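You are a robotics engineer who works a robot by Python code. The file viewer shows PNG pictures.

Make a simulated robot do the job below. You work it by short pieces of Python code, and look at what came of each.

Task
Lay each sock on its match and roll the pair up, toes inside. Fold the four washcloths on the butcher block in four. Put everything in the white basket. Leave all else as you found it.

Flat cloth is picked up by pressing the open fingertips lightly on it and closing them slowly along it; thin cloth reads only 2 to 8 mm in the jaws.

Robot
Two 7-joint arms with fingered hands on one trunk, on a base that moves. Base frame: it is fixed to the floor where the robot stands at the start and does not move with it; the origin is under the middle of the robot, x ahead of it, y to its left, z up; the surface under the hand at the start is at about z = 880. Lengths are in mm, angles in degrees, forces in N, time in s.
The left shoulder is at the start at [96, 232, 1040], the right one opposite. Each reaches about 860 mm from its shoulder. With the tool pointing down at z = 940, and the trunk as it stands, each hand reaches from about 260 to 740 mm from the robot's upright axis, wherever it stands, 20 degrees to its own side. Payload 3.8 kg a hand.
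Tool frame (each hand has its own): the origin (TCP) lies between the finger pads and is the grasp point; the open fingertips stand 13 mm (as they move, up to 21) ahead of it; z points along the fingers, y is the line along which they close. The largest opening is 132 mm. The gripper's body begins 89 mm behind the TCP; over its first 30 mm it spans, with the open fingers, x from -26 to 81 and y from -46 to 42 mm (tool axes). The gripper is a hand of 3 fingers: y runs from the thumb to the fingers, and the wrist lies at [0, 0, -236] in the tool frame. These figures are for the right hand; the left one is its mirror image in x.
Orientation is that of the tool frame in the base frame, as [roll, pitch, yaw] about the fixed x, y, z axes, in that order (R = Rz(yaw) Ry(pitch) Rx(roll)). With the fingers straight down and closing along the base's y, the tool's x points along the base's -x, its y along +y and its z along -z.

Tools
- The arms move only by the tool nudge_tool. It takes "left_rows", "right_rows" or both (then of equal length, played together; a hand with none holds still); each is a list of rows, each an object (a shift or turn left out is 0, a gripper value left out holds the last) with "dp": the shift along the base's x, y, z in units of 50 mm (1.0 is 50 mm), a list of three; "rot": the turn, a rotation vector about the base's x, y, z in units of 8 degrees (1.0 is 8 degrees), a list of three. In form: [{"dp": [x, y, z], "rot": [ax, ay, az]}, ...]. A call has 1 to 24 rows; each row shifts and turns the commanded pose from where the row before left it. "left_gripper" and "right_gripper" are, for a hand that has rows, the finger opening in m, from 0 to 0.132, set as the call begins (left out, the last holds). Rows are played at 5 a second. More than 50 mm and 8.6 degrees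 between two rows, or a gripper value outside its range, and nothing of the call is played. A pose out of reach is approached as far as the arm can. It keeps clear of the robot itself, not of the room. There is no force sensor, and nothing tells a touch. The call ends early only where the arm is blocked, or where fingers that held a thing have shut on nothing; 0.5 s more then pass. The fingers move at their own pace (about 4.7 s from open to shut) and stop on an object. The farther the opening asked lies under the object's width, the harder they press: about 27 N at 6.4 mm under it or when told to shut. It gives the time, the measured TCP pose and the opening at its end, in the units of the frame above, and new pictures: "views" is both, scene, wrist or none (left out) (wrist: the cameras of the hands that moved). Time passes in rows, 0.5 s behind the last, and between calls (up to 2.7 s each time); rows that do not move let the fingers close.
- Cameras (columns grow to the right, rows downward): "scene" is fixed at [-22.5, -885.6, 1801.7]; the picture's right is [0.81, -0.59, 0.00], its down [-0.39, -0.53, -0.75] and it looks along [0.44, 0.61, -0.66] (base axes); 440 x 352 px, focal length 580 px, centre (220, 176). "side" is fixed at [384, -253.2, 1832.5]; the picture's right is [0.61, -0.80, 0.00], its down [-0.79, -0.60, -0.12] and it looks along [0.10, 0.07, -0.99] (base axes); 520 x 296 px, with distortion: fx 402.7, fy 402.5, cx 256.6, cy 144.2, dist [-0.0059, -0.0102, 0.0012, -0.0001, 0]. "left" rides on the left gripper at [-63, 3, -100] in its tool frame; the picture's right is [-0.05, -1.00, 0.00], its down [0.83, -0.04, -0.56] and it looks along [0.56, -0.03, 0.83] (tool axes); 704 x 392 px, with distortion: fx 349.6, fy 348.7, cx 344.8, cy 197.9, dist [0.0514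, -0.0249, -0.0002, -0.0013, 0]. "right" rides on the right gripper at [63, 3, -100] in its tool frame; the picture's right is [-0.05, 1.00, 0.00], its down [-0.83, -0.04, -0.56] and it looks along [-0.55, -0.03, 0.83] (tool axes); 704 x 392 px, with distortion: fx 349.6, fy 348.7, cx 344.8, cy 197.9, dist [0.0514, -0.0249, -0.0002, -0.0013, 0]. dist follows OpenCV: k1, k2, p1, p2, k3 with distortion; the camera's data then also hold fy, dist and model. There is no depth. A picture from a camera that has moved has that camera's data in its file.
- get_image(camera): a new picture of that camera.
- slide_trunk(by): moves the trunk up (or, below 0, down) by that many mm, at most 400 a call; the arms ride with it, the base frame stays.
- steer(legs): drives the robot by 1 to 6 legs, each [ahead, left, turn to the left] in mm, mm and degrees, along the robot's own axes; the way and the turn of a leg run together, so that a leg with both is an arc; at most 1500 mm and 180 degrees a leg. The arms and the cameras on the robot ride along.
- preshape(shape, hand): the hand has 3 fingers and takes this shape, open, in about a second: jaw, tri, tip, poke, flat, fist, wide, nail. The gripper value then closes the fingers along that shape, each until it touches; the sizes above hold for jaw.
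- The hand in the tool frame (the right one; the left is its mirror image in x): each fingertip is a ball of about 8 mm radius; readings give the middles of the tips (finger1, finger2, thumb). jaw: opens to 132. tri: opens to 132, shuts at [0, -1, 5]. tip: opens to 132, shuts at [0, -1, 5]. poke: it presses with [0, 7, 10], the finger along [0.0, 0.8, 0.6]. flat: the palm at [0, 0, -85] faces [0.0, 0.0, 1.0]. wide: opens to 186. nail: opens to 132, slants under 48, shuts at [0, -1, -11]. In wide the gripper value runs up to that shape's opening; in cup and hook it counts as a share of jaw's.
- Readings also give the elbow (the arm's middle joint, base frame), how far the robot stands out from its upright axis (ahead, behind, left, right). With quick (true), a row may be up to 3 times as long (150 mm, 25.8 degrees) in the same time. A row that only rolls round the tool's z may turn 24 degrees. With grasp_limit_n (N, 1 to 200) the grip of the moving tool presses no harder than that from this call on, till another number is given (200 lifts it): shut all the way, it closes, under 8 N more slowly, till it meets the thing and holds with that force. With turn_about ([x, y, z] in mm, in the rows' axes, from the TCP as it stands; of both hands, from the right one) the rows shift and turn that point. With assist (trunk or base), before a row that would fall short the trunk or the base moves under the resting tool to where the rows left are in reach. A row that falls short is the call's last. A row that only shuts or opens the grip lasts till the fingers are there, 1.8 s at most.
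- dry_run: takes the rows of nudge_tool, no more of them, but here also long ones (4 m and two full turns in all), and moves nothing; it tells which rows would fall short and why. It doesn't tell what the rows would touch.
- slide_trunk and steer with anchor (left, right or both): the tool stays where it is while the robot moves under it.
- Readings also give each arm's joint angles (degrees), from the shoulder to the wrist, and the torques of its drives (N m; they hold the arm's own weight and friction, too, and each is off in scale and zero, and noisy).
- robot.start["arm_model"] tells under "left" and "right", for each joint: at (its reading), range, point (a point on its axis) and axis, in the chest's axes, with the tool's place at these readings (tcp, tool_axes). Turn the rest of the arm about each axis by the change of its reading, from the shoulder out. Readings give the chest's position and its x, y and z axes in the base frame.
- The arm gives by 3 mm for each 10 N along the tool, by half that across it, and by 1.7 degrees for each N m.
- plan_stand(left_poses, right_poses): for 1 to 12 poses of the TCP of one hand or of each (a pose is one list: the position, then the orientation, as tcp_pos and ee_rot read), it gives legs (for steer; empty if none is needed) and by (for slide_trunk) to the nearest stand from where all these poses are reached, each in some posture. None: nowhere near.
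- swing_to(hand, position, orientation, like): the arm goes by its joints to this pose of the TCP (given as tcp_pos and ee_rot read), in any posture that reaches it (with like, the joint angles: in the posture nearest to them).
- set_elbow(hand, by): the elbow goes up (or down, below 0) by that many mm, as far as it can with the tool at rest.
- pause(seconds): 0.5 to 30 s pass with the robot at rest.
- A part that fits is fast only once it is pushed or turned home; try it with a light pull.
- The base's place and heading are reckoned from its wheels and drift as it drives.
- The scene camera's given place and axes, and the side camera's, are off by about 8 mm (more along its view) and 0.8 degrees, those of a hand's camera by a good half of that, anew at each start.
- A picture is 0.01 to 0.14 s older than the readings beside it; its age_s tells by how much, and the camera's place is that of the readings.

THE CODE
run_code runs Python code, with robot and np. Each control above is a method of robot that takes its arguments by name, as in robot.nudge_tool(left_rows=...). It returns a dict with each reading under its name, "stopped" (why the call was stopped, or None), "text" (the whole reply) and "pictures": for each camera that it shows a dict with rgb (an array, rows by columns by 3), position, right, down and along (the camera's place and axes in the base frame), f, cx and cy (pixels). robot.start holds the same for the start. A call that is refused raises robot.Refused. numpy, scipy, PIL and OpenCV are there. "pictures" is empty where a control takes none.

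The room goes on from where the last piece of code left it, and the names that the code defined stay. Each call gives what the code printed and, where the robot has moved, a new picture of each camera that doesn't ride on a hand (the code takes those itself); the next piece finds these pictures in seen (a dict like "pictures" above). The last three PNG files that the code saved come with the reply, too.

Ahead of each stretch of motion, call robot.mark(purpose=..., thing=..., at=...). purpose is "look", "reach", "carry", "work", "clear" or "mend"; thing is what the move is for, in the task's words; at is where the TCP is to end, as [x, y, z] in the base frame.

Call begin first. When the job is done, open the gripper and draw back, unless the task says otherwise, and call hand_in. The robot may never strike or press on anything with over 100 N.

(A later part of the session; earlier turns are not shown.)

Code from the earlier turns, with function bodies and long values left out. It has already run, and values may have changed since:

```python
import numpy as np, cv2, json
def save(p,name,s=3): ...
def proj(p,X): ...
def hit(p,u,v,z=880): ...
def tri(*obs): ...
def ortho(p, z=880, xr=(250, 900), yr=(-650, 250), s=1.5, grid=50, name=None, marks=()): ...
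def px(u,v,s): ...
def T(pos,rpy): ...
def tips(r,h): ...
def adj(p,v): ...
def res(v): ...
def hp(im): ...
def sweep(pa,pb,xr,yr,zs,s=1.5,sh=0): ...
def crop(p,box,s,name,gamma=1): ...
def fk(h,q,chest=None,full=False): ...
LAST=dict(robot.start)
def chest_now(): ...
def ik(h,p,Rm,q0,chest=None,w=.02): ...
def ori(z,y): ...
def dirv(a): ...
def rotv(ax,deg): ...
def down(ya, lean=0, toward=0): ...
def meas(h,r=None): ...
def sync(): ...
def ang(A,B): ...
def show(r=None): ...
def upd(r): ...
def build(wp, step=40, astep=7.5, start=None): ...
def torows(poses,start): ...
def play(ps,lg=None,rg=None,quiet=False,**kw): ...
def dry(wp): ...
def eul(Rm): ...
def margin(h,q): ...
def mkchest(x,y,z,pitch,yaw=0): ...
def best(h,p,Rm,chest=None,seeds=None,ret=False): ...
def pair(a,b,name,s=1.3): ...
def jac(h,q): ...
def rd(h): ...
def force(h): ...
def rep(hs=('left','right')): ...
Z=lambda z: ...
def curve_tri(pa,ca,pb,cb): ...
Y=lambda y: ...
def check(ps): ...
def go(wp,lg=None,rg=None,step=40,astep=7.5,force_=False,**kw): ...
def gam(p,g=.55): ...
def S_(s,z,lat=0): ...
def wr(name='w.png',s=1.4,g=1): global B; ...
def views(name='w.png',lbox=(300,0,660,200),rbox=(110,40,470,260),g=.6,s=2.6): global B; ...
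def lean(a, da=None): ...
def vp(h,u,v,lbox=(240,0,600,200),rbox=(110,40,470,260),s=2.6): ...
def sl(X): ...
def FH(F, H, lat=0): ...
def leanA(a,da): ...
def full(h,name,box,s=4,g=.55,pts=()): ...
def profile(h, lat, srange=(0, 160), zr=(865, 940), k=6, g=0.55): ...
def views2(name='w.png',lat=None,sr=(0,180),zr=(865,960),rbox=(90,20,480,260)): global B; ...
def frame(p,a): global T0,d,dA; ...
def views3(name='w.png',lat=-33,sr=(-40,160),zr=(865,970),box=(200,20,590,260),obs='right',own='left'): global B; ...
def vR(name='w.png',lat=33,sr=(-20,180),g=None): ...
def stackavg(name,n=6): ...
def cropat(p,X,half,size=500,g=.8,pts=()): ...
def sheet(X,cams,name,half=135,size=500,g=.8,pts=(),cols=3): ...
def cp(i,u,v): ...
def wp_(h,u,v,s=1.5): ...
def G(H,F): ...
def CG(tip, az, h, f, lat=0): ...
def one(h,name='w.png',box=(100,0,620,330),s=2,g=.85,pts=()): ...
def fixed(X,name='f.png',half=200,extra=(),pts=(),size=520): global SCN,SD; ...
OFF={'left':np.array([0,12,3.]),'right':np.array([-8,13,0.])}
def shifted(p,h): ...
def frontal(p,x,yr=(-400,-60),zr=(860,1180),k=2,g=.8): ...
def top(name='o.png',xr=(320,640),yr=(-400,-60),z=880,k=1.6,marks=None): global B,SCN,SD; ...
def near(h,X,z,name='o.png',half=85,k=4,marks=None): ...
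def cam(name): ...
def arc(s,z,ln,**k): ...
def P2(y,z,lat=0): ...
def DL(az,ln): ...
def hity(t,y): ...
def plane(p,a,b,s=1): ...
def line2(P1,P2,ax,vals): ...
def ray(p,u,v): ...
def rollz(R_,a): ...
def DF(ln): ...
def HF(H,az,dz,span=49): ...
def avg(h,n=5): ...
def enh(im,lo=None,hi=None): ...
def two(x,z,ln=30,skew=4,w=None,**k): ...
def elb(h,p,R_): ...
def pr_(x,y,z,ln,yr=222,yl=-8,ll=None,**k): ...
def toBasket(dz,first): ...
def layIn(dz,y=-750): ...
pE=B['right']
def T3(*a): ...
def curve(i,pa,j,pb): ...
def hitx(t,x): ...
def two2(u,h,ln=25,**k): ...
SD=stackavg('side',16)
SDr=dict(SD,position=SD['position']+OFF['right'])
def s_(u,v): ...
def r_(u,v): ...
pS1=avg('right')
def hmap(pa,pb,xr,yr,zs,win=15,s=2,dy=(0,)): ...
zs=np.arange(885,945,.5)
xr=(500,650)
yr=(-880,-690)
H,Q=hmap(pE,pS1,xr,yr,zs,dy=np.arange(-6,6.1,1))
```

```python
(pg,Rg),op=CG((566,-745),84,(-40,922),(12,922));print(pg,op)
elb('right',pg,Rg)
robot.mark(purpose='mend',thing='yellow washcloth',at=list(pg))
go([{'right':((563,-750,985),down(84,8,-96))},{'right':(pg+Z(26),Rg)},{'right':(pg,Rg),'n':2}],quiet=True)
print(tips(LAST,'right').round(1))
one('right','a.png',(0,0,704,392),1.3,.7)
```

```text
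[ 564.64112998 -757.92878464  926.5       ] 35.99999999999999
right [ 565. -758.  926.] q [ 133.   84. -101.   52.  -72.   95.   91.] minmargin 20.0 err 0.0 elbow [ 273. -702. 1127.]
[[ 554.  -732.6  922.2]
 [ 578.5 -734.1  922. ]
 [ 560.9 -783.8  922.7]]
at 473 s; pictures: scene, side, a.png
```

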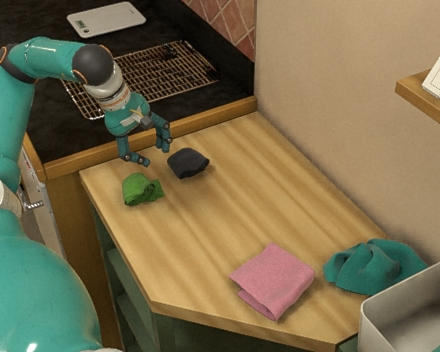

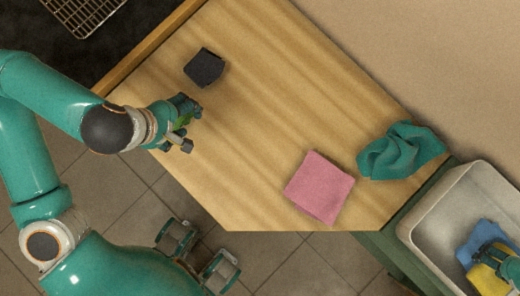

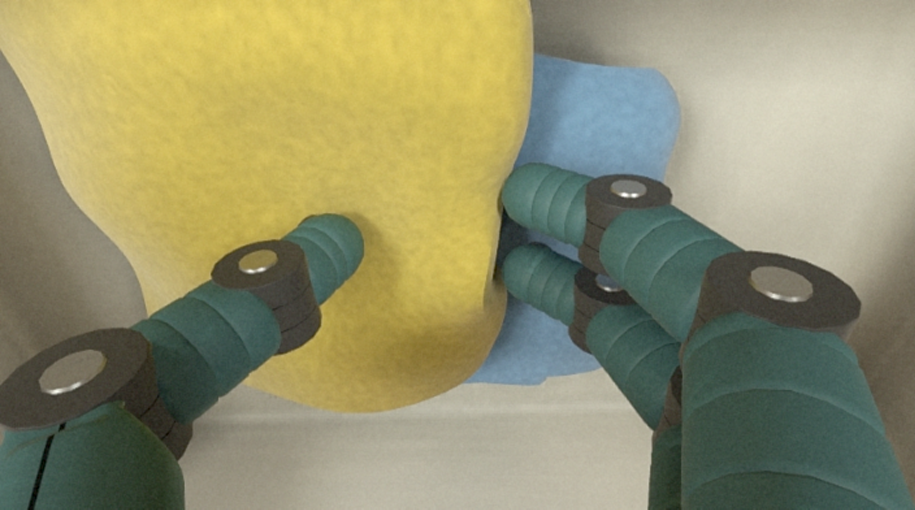

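```python
go([{'right':(pg-Z(2),Rg),'n':8}],rg=0,grasp_limit_n=22,quiet=True)
print(np.round(LAST['right_fingertips'],1))
one('right','a.png',(0,0,704,392),1.3,.7)
go([{'right':(pg+Z(30),Rg),'n':2}],quiet=True)
one('right','w.png',(0,0,704,392),1.3,.7)
```

```text
[[ 12.1   6.2   6.2]
 [-11.6   6.2   5.5]
 [ -0.5 -12.7   4.3]]
at 477 s; pictures: scene, side, a.png, w.png
```

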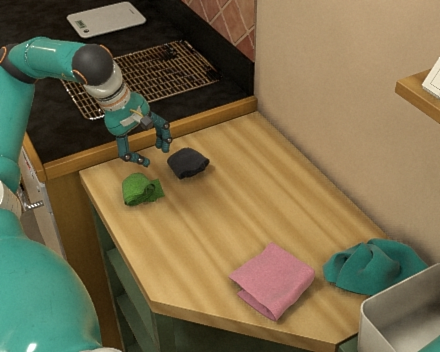

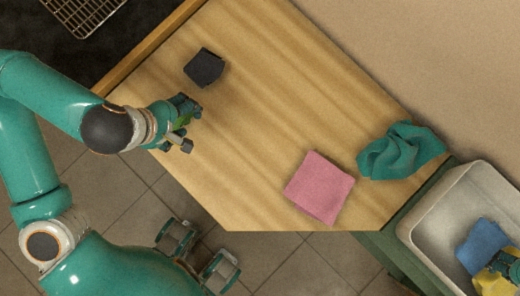

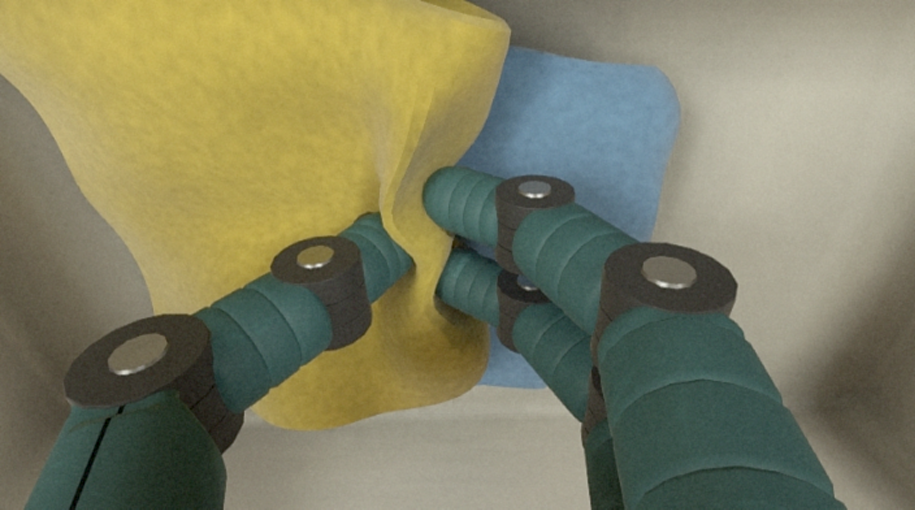

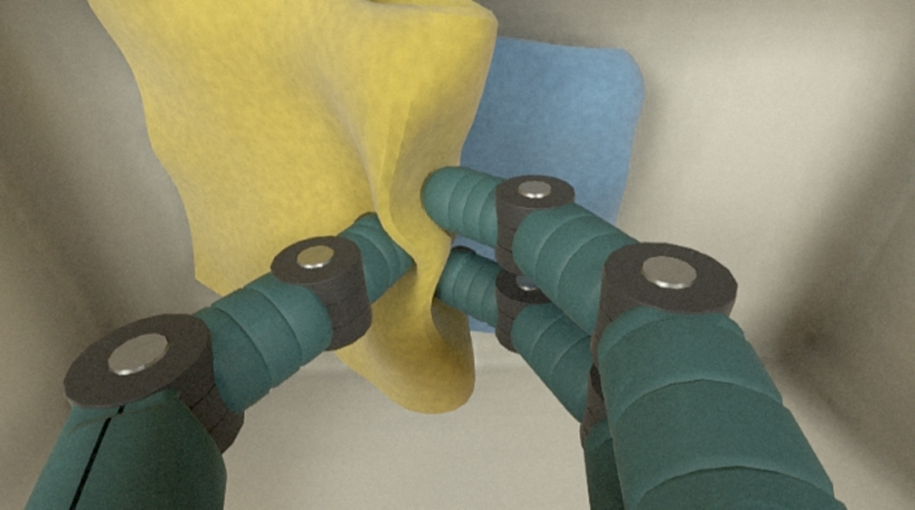

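```python
robot.mark(purpose='mend',thing='yellow washcloth',at=[584,-724,930])
go([{'right':((567,-770,1010),DF(14)),'n':2},{'right':((568,-810,1052),DF(34)),'n':3},{'right':((568,-845,1042),DF(48)),'n':2}],step=32,quiet=True)
one('right','a.png',(0,0,704,392),1.3,.7)
def layF(zs,y1=-724,x1=584,run=121):
    # zs: height of the surface; fingers underneath, moving toward +y
    a=dirv(83);P=lambda d,h:np.array([x1,y1,0])-a*d+Z(zs+h)
    return [{'right':(P(run,112),DF(49)),'n':2},{'right':(P(82,94),DF(49)),'n':2},{'right':(P(47,66),DF(48)),'n':2},{'right':(P(19,38),DF(46)),'n':2},{'right':(P(0,20),DF(45)),'n':2}]
go(layF(910),step=35)
one('right','w.png',(0,0,704,392),1.3,.7)
```

```text
t 482.4 stopped: None base [-17.0, -228.2, 0.1] chest [35.2, -225.3, 1023.3]
  left [ 411.   -60.3 1050.1] err [ 1.  -0.3  0.1] 0.3 open 27.5 q [136, 83, -57, 124, -69, 97, -97] tq [9.82, 0.38, 3.91, -3.02]
  right [ 582.  -724.3  930.8] err [-2.  -0.3  0.8] 0.2 open 2.4 q [128, 73, -97, 73, -111, 109, 117] tq [11.68, 1.53, 7.82, -2.52]
at 482 s; pictures: scene, side, a.png, w.png
```

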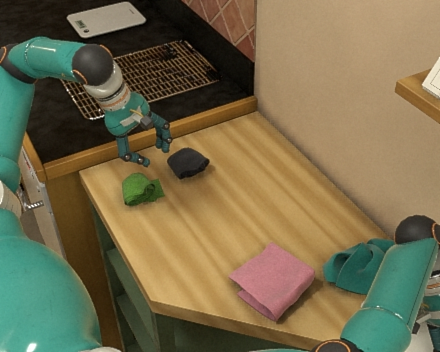

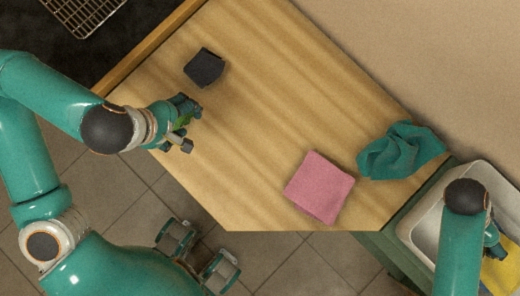

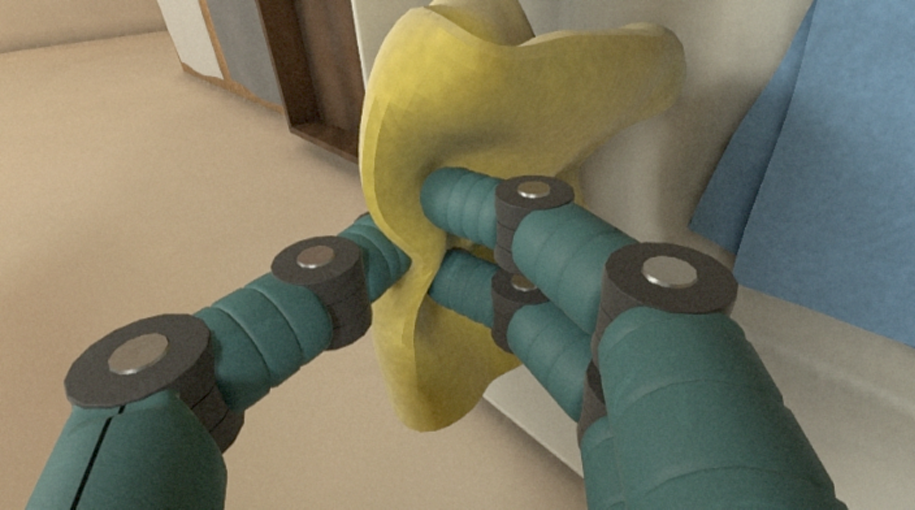

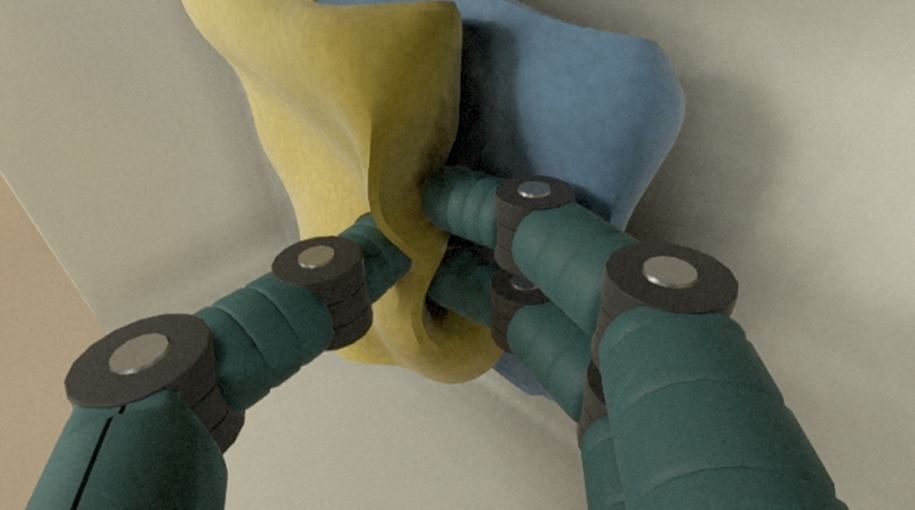

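```python
robot.mark(purpose='clear',thing='yellow washcloth',at=[552,-705,1035])
r=go([{'right':((584,-724,930),None),'n':3},{'right':((584,-724,938),None),'n':4},{'right':((586,-696,952),DF(36)),'n':2},{'right':((580,-696,1000),DF(30))},{'right':((552,-705,1035),DF(26))}],rg=34,grasp_limit_n=200)
import inspect
```

```text
t 486.2 stopped: None base [-17.0, -228.2, 0.1] chest [35.2, -225.3, 1023.3]
  left [ 411.   -60.3 1050. ] err [ 1.  -0.3  0. ] 0.3 open 27.5 q [136, 83, -57, 124, -69, 97, -97] tq [9.74, 0.42, 3.88, -2.98]
  right [ 550.1 -705.7 1035.3] err [-1.9 -0.7  0.3] 0.1 open 34.0 q [144, 79, -97, 69, -95, 114, 109] tq [10.77, -1.31, 7.34, -2.26]
at 486 s; pictures: scene, side
```

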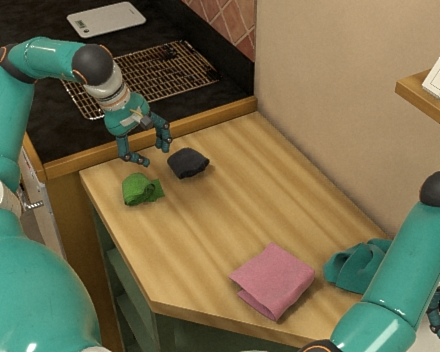

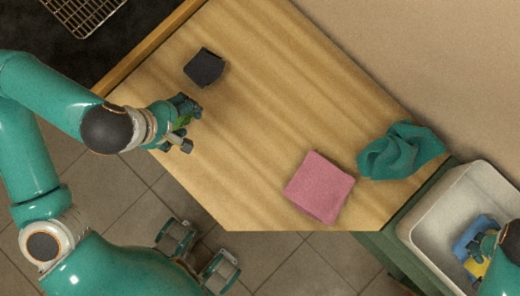

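```python
pY=avg('right',4)
from PIL import Image
Image.fromarray(gam(pY['rgb'],0.7)).resize((1408,784),Image.LANCZOS).save('a.png')
ortho(pY,z=922,xr=(480,720),yr=(-900,-620),s=3,grid=20,name='b.png')
top('c.png',xr=(380,780),yr=(-600,-280),z=893,k=1.2)
```

```text
Traceback (most recent call last):
  File "code189", line 3, in <module>
    Image.fromarray(gam(pY['rgb'],0.7)).resize((1408,784),Image.LANCZOS).save('a.png')
                    ~~~^^^^^^^^^^^^^^^
  File "code24", line 3, in gam
    q=dict(p);q['rgb']=((np.asarray(p['rgb'])/255.)**g*255).astype(np.uint8);return q
ValueError: dictionary update sequence element #0 has length 704; 2 is required
at 486 s; pictures: none, as the robot has not moved
```

```python
Image.fromarray(gam(pY,0.7)['rgb']).resize((1408,784),Image.LANCZOS).save('a.png')
ortho(gam(pY,0.7),z=922,xr=(480,720),yr=(-900,-620),s=3,grid=20,name='b.png')
top('c.png',xr=(380,780),yr=(-600,-280),z=893,k=1.2)
```

```text
at 486 s; pictures: a.png, b.png, c.png
```

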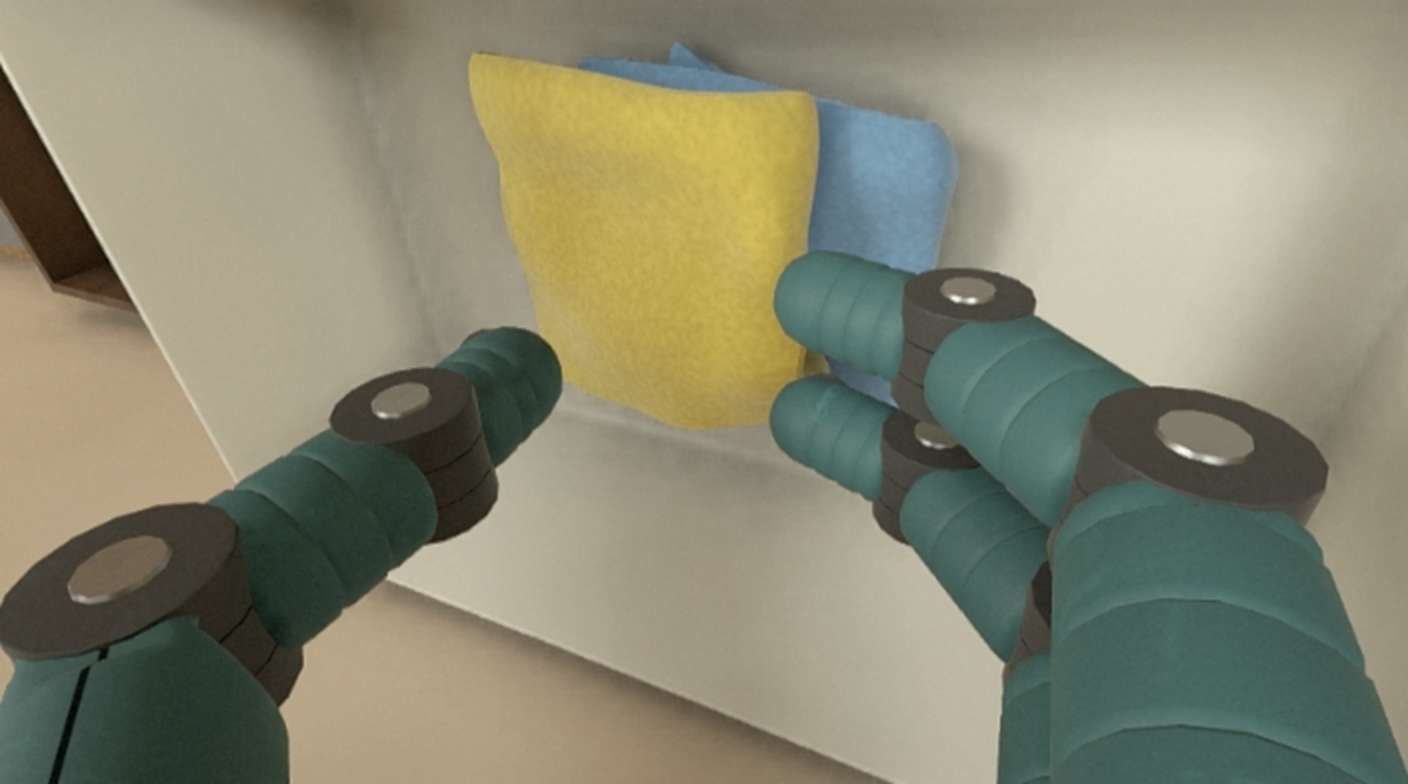

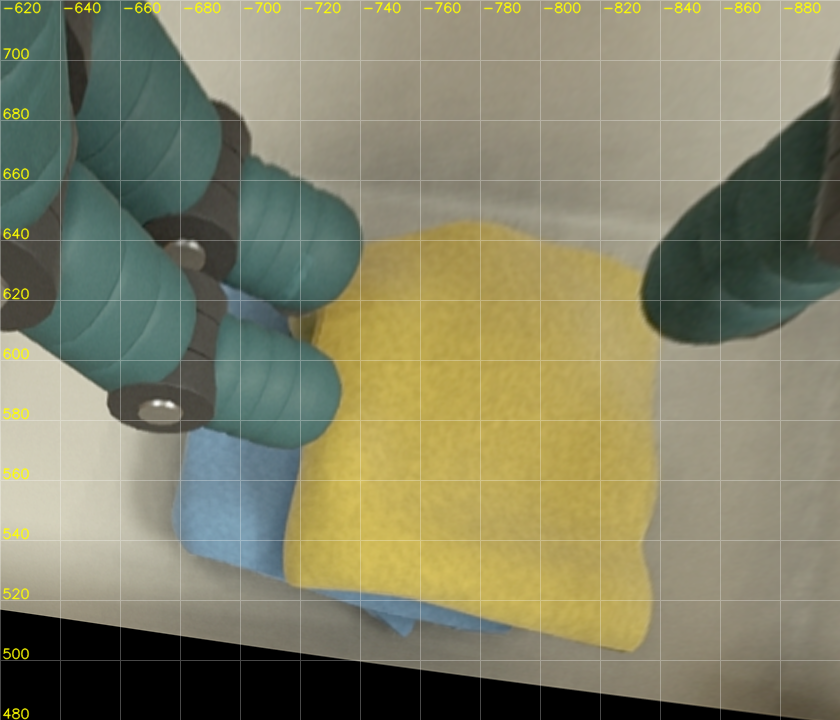

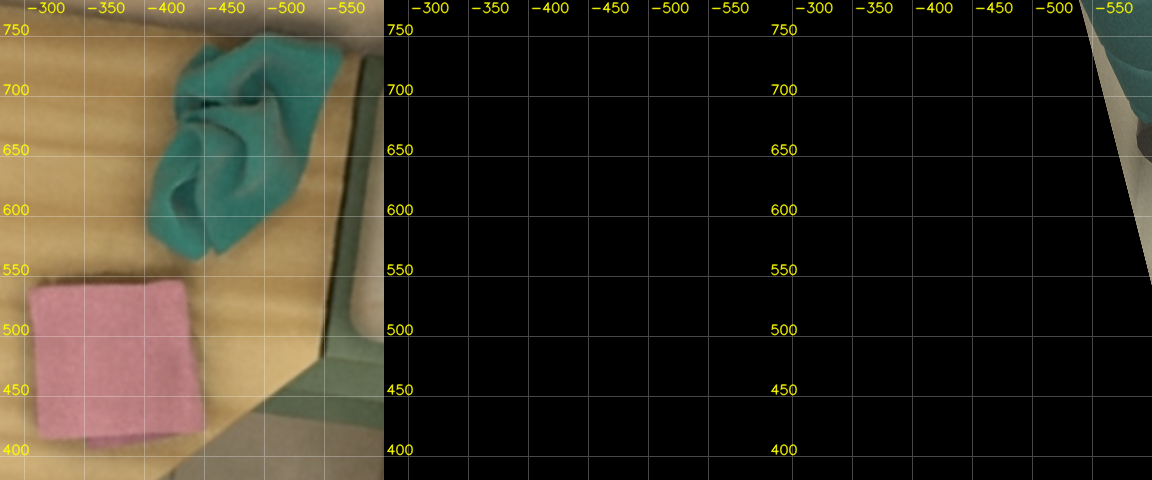

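```python
robot.mark(purpose='reach',thing='pink washcloth',at=[480,-425,960])
r=go([{'right':((550,-672,1058),DF(26))}],quiet=True)
pY2=avg('right',4)
Image.fromarray(gam(pY2,0.7)['rgb']).resize((1408,784),Image.LANCZOS).save('a.png')
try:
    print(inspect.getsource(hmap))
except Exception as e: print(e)
out=hmap(pY,pY2,(490,660),(-860,-660),np.arange(880,965,1.5),dy=(-1,0,1))
print(type(out))
```

```text
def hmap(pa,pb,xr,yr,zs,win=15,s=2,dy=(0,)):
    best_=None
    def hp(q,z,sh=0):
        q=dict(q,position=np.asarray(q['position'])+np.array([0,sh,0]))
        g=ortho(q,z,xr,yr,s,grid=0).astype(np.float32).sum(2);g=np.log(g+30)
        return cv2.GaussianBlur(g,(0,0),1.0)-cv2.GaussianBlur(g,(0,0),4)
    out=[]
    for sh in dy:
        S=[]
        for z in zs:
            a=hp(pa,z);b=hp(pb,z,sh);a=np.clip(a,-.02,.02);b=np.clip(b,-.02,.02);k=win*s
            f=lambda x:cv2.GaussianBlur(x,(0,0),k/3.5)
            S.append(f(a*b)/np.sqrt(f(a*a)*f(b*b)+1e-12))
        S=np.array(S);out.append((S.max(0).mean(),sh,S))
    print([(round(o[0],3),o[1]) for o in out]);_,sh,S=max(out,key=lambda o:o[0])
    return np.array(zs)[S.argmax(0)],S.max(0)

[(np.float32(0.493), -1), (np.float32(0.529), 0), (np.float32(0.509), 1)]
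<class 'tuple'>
at 487 s; pictures: scene, side, a.png
```

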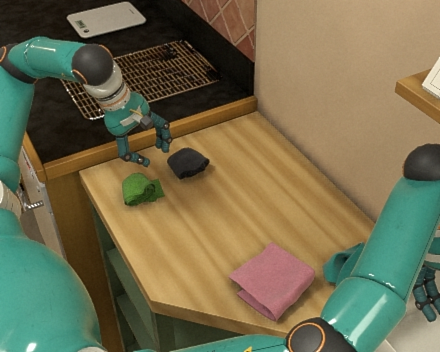

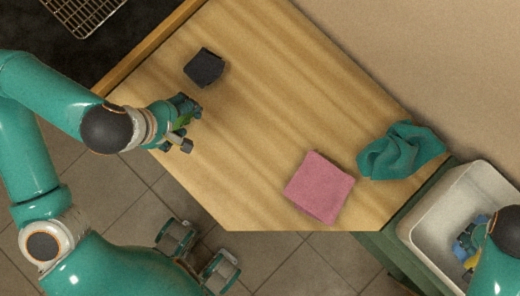

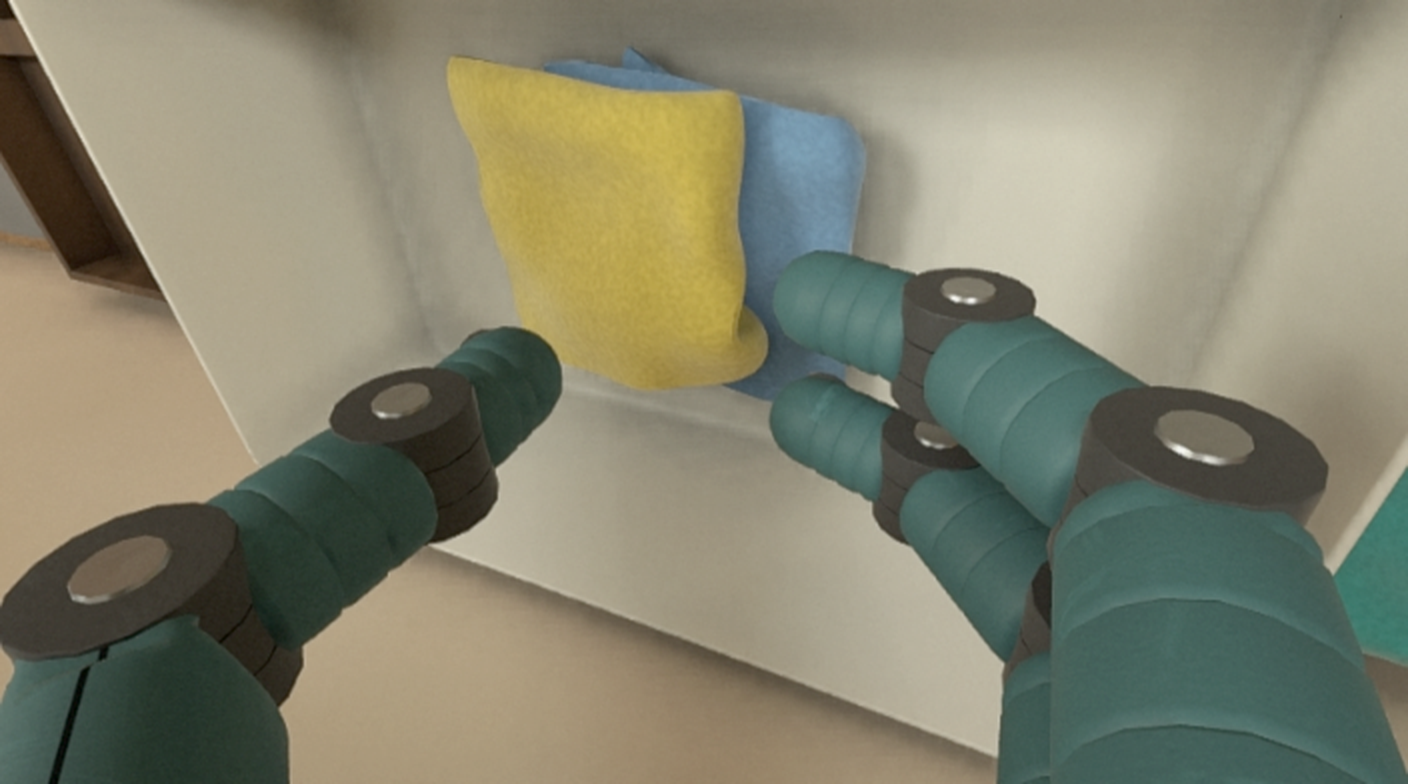

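```python
H,C=out
print(H.shape)
ys=np.arange(-670,-860,-12)
print('     ',' '.join('%4d'%y for y in ys))
for x in range(650,495,-12):
    print(x,' ',' '.join(('%4d'%H[int((660-x)*2),int((-660-y)*2)] if C[int((660-x)*2),int((-660-y)*2)]>0.45 else '   .') for y in ys))
ortho(gam(pY2,0.7),z=930,xr=(480,720),yr=(-900,-620),s=3,grid=20,name='b.png')
```

```text
(340, 400)
      -670 -682 -694 -706 -718 -730 -742 -754 -766 -778 -790 -802 -814 -826 -838 -850
650      .  928    .    .  919    .    .  922  932  923  925  920  919    .    .    .
638      .    .    .    .    .    .    .    .    .    .    .    .    .    .    .    .
626      .    .    .    .    .    .  941  943    .    .    .    .    .    .    .    .
614      .  919    .    .  881    .  949  950  950  949  944    .    .    .    .    .
602      .  925    .    .  949  952  953  955  953  953  947  941  935    .    .    .
590      .    .  890    .  953  953  953  955  955  953  950  944  937    .    .    .
578    889    .    .  947    .  953  952  953  952  952  950  946  938    .    .  962
566    892  913  920  917    .  950  949  949  949  949  947  947  940    .  964  961
554    898  913  923  925  947  952  949  949  947  946  946  946  941  934  926    .
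542    896  908  922  929  950  952  950  947  947  947  947  946  937    .    .    .
530    907  899  901  902  944  949  952  950  950  949  947  944  943  935    .    .
518      .  955  940  935  926  916  901  890  905  898  886  952  946  938  928    .
506      .    .    .    .    .    .    .  964  955  944  932  955  946  895  899  887
at 487 s; pictures: b.png
```

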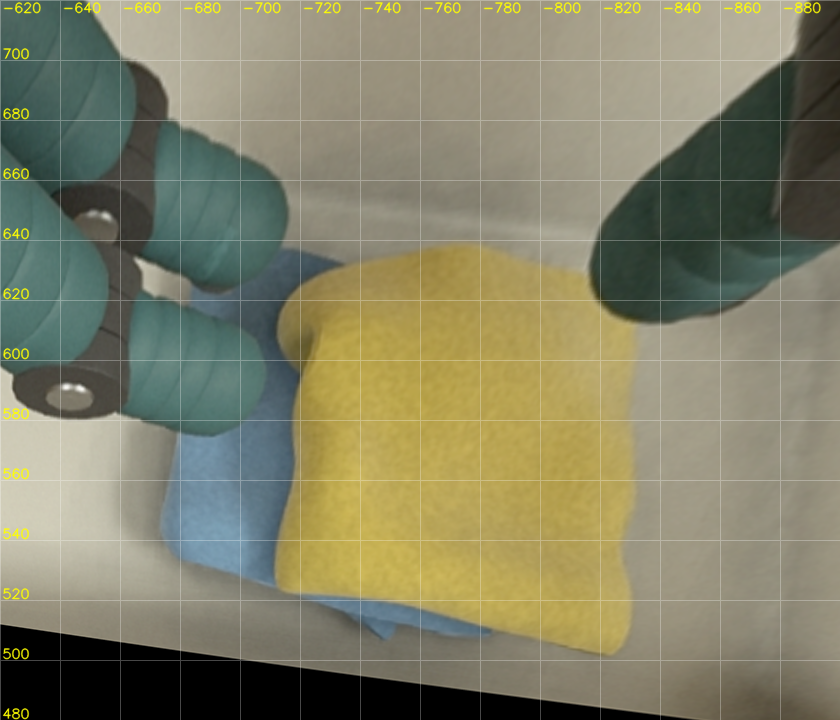

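```python
SP=np.array([475,-428,0.])
pP,RP=CG(SP,277,(-40,895),(12,884))[:2]
print(CG(SP,277,(-40,895),(12,884)))
```

```text
((array([ 473.52655861, -415.9997829 ,  893.69561507]), array([[ 9.92546152e-01,  1.19230836e-01, -2.52219076e-02],
       [ 1.21869343e-01, -9.71057233e-01,  2.05415953e-01],
       [ 6.93889390e-18, -2.06958591e-01, -9.78349703e-01]])), 37.15072906367324)
at 487 s; pictures: none, as the robot has not moved
```

```python
(pP,RP),oP=CG(SP,277,(-40,895),(12,884))
robot.mark(purpose='reach',thing='pink washcloth',at=[474,-416,894])
r=go([{'right':((540,-625,1068),down(125,16,-97))},{'right':((512,-535,1060),down(195,6,-90))},{'right':((484,-450,1010),down(252,6,90))},{'right':(pP-RP[:,2]*62,RP)}],rg=38,astep=14,quick=True,grasp_limit_n=200)
pK=avg('right',4)
Image.fromarray(gam(pK,0.85)['rgb']).resize((1408,784),Image.LANCZOS).save('a.png')
ortho(pK,z=892,xr=(360,600),yr=(-500,-260),s=3,grid=20,name='b.png')
```

```text
t 491.0 stopped: None base [-17.0, -228.2, 0.1] chest [35.2, -225.2, 1023.1]
  left [ 410.9  -60.2 1050. ] err [ 0.9 -0.2  0. ] 0.3 open 27.5 q [136, 83, -57, 124, -69, 98, -97] tq [9.85, 0.33, 3.86, -2.91]
  right [ 473.4 -428.9  955.2] err [-1.7 -0.2  0.8] 0.2 open 37.7 q [132, 82, -80, 104, -61, 89, -44] tq [9.62, 1.22, 8.61, -2.45]
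at 491 s; pictures: scene, side, a.png, b.png
```

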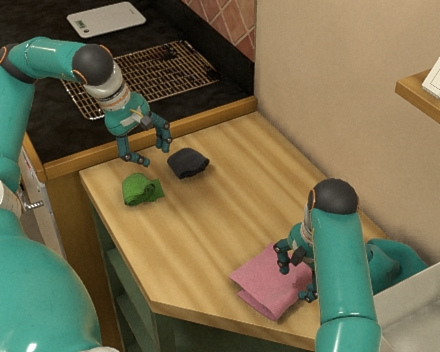

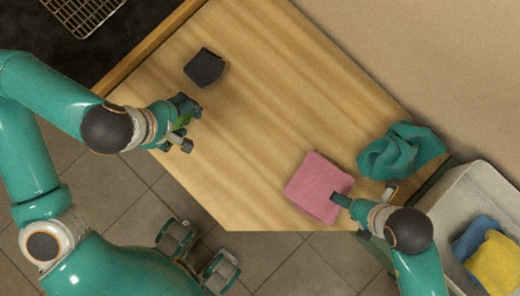

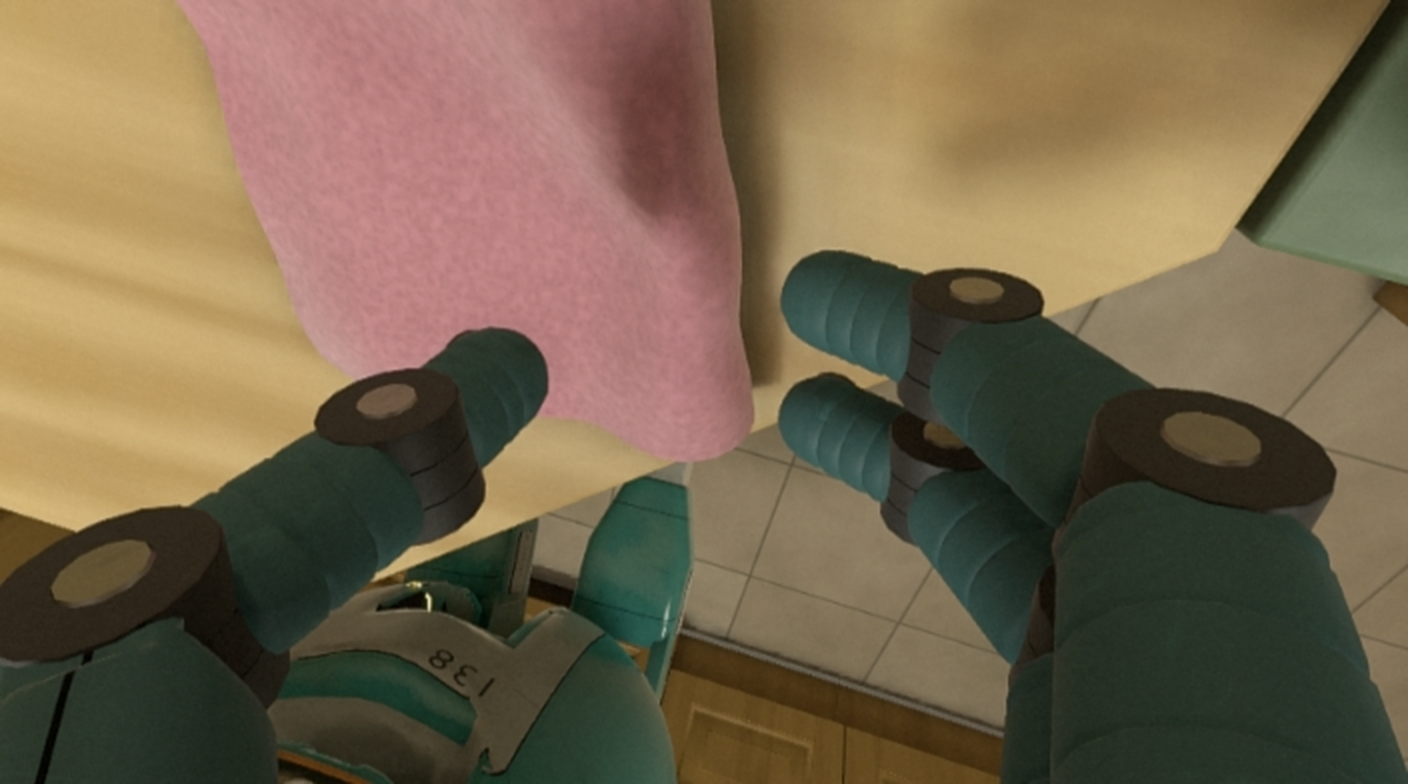

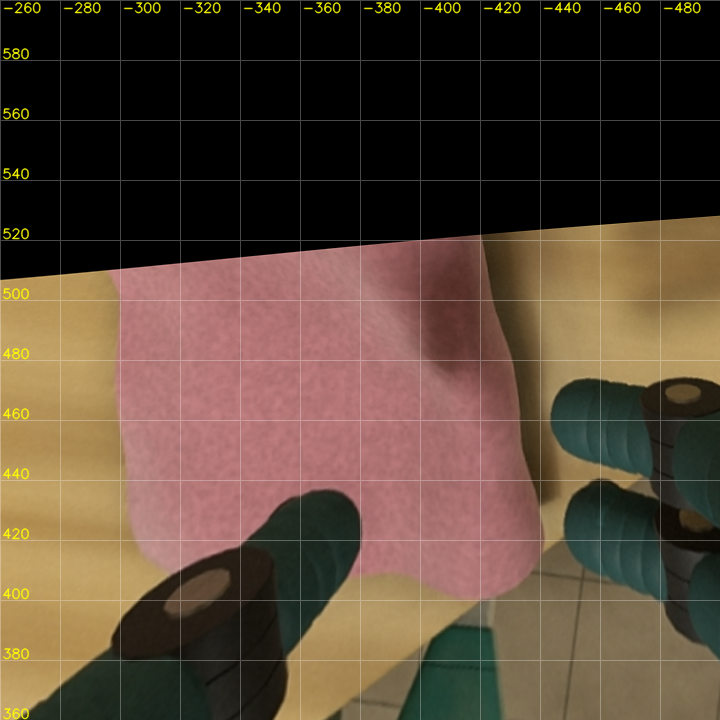

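```python
SP=np.array([476,-431,0.])
(pP,RP),oP=CG(SP,277,(-41,895),(12,884.5))
r=go([{'right':(pP-RP[:,2]*14,RP)},{'right':(pP,RP),'n':2}],quiet=True)
r=go([{'right':(pP,RP),'n':8}],rg=0,grasp_limit_n=25)
print(tips(LAST,'right'))
one('right','a.png')
```

```text
t 496.0 stopped: None base [-17.0, -228.2, 0.1] chest [34.9, -225.2, 1023.2]
  left [ 410.7  -60.2 1050.1] err [ 0.7 -0.2  0.1] 0.3 open 27.5 q [136, 83, -57, 124, -69, 98, -97] tq [9.64, 0.56, 3.93, -2.95]
  right [ 472.5 -418.6  896.2] err [-2.  -0.2  2.2] 0.4 open 8.2 q [128, 82, -83, 109, -66, 81, -42] tq [8.42, 1.08, 6.93, -1.69]
[[ 485.15392718 -417.37505233  891.45472549]
 [ 460.09111922 -420.04374405  891.70719677]
 [ 469.78944199 -397.65526998  896.75781695]]
at 496 s; pictures: scene, side, a.png
```

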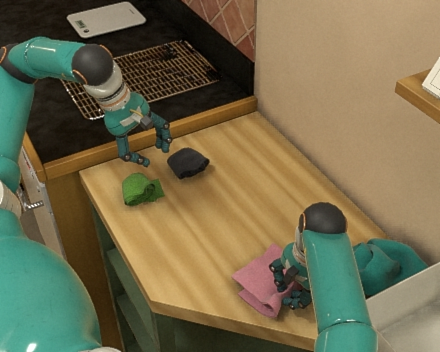

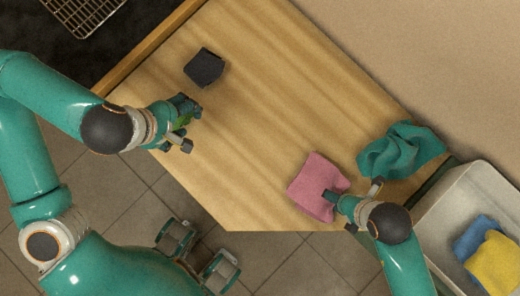

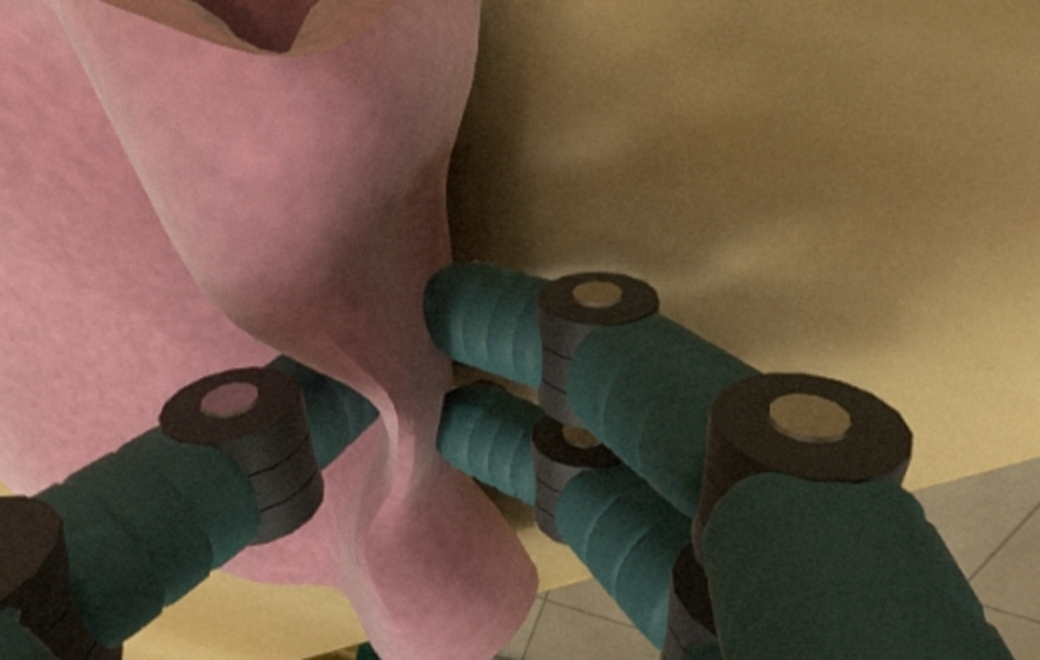

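```python
robot.mark(purpose='carry',thing='pink washcloth',at=[584,-724,967])
r=go([{'right':((474,-408,925),down(274,8,97)),'n':2},{'right':((478,-400,985),down(266,3,97)),'n':2},{'right':((488,-410,1045),down(250,0,0)),'n':2}])
print(tips(LAST,'right'))
fixed(np.array([496,-423,985.]),half=110,size=440)
one('right','a.png')
```

```text
t 497.9 stopped: None base [-17.0, -228.2, 0.1] chest [35.1, -225.3, 1024.0]
  left [ 411.   -60.3 1050. ] err [ 1.  -0.3  0. ] 0.3 open 27.5 q [136, 83, -57, 124, -69, 97, -97] tq [9.74, 0.61, 3.89, -3.04]
  right [ 486.4 -410.  1045.9] err [-1.6  0.   0.9] 0.2 open 6.8 q [147, 70, -83, 91, -62, 105, -14] tq [10.8, 0.48, 8.0, -3.0]
[[ 497.88672083 -415.53214938 1041.25343484]
 [ 474.07790719 -407.54916746 1040.0400129 ]
 [ 493.48872744 -390.97067821 1042.53475771]]
at 500 s; pictures: scene, side, f.png, a.png
```

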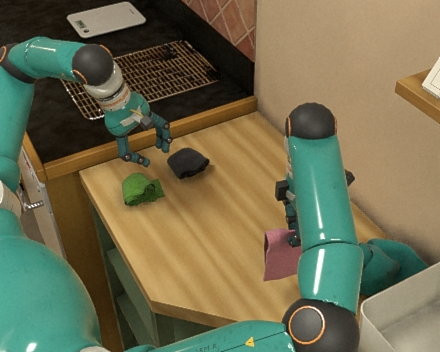

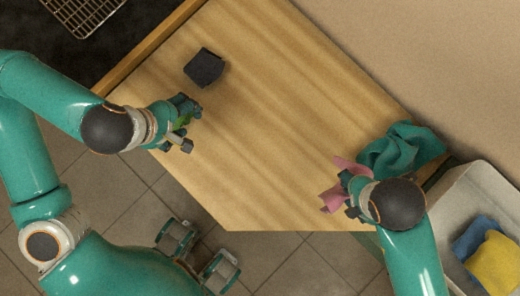

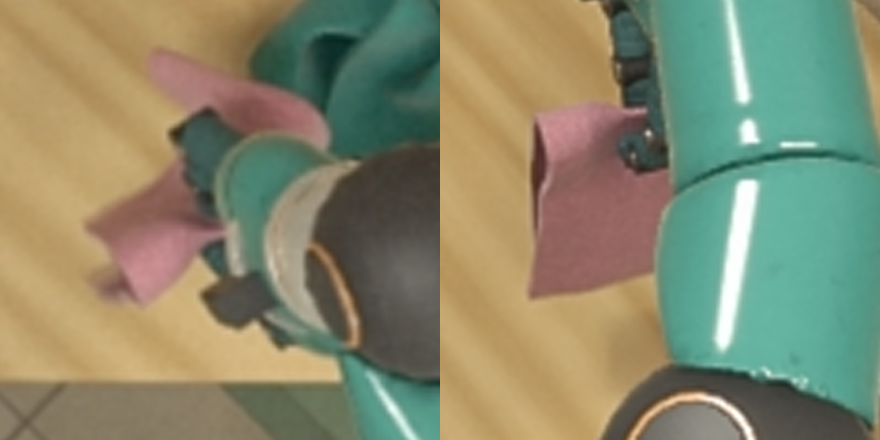

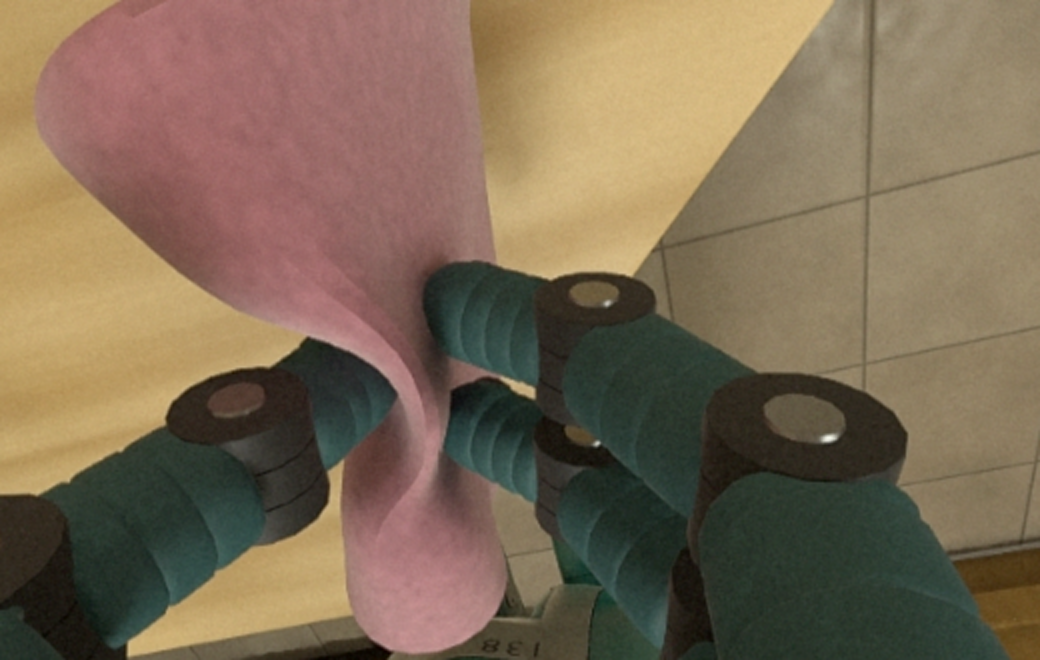

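```python
pl=avg('left',3);pr=avg('right',3)
Image.fromarray(np.vstack([gam(pl,0.85)['rgb'],gam(pr,0.85)['rgb']])).resize((1056,1176),Image.LANCZOS).save('a.png')
print(pl['position'],pl['along'],pl['right'],pl['down'])
```

```text
[ 386.25842544 -109.99232573 1154.85023805] [ 0.2314  0.4408 -0.8673] [-0.93   -0.1615 -0.3301] [-0.2855  0.883   0.3727]
at 504 s; pictures: a.png
```

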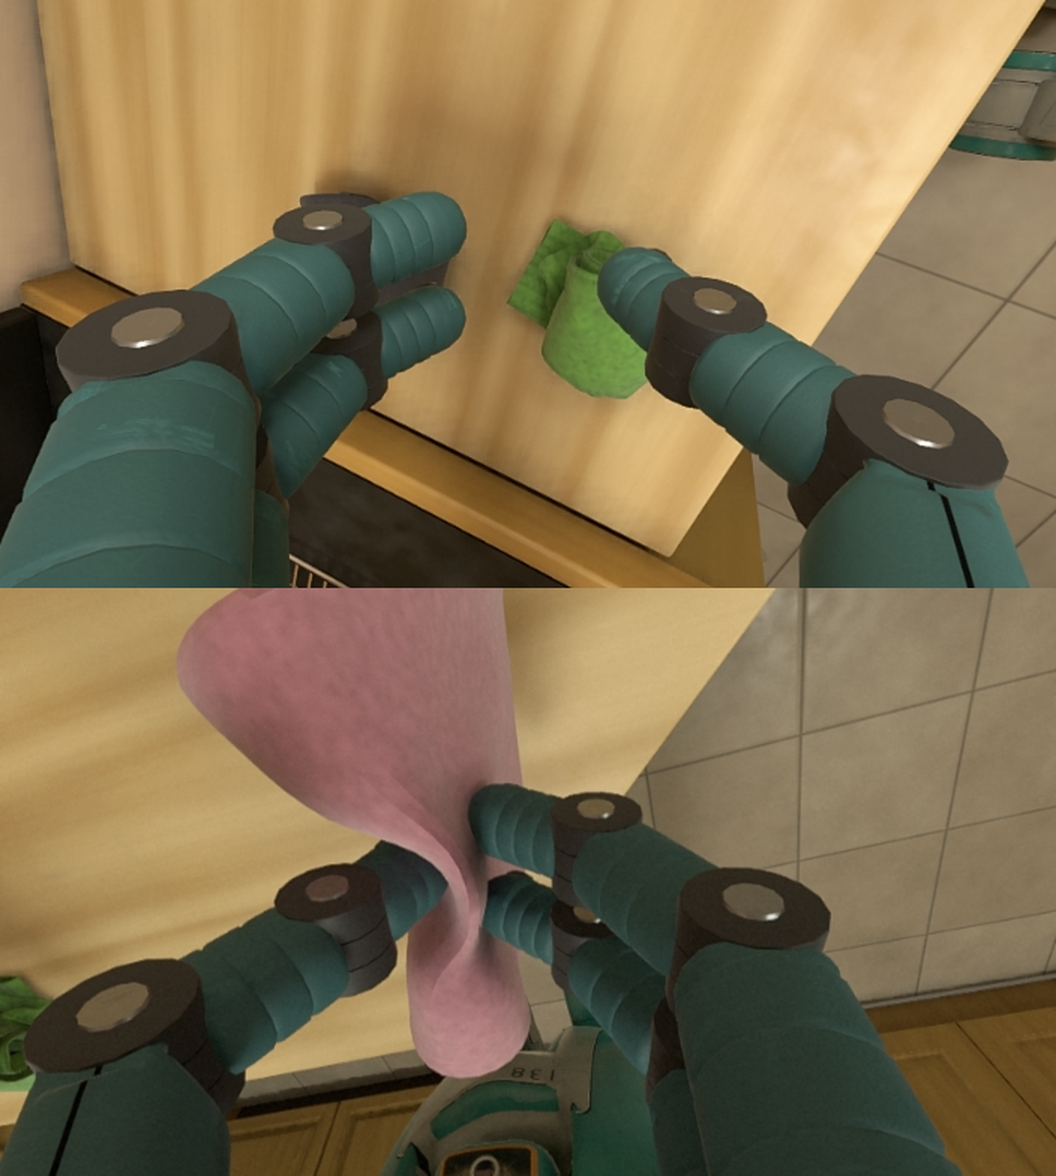

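```python
r=go([{'right':((512,-436,1095),down(195,18,-68))},{'right':((530,-475,1118),down(165,28,-62))}],astep=8)
fixed(np.array([538,-488,1060.]),half=110,size=440)
one('right','a.png',box=(0,0,704,392))
```

```text
t 510.2 stopped: None base [-17.0, -228.2, 0.1] chest [35.2, -225.3, 1023.2]
  left [ 411.   -60.3 1050. ] err [ 1.  -0.3  0. ] 0.3 open 27.5 q [136, 83, -57, 124, -69, 97, -97] tq [9.83, 0.3, 3.82, -3.02]
  right [ 528.2 -475.4 1118.5] err [-1.8 -0.4  0.5] 0.3 open 6.5 q [162, 64, -98, 85, -80, 113, 61] tq [10.41, -0.68, 7.05, -3.77]
at 512 s; pictures: scene, side, f.png, a.png
```

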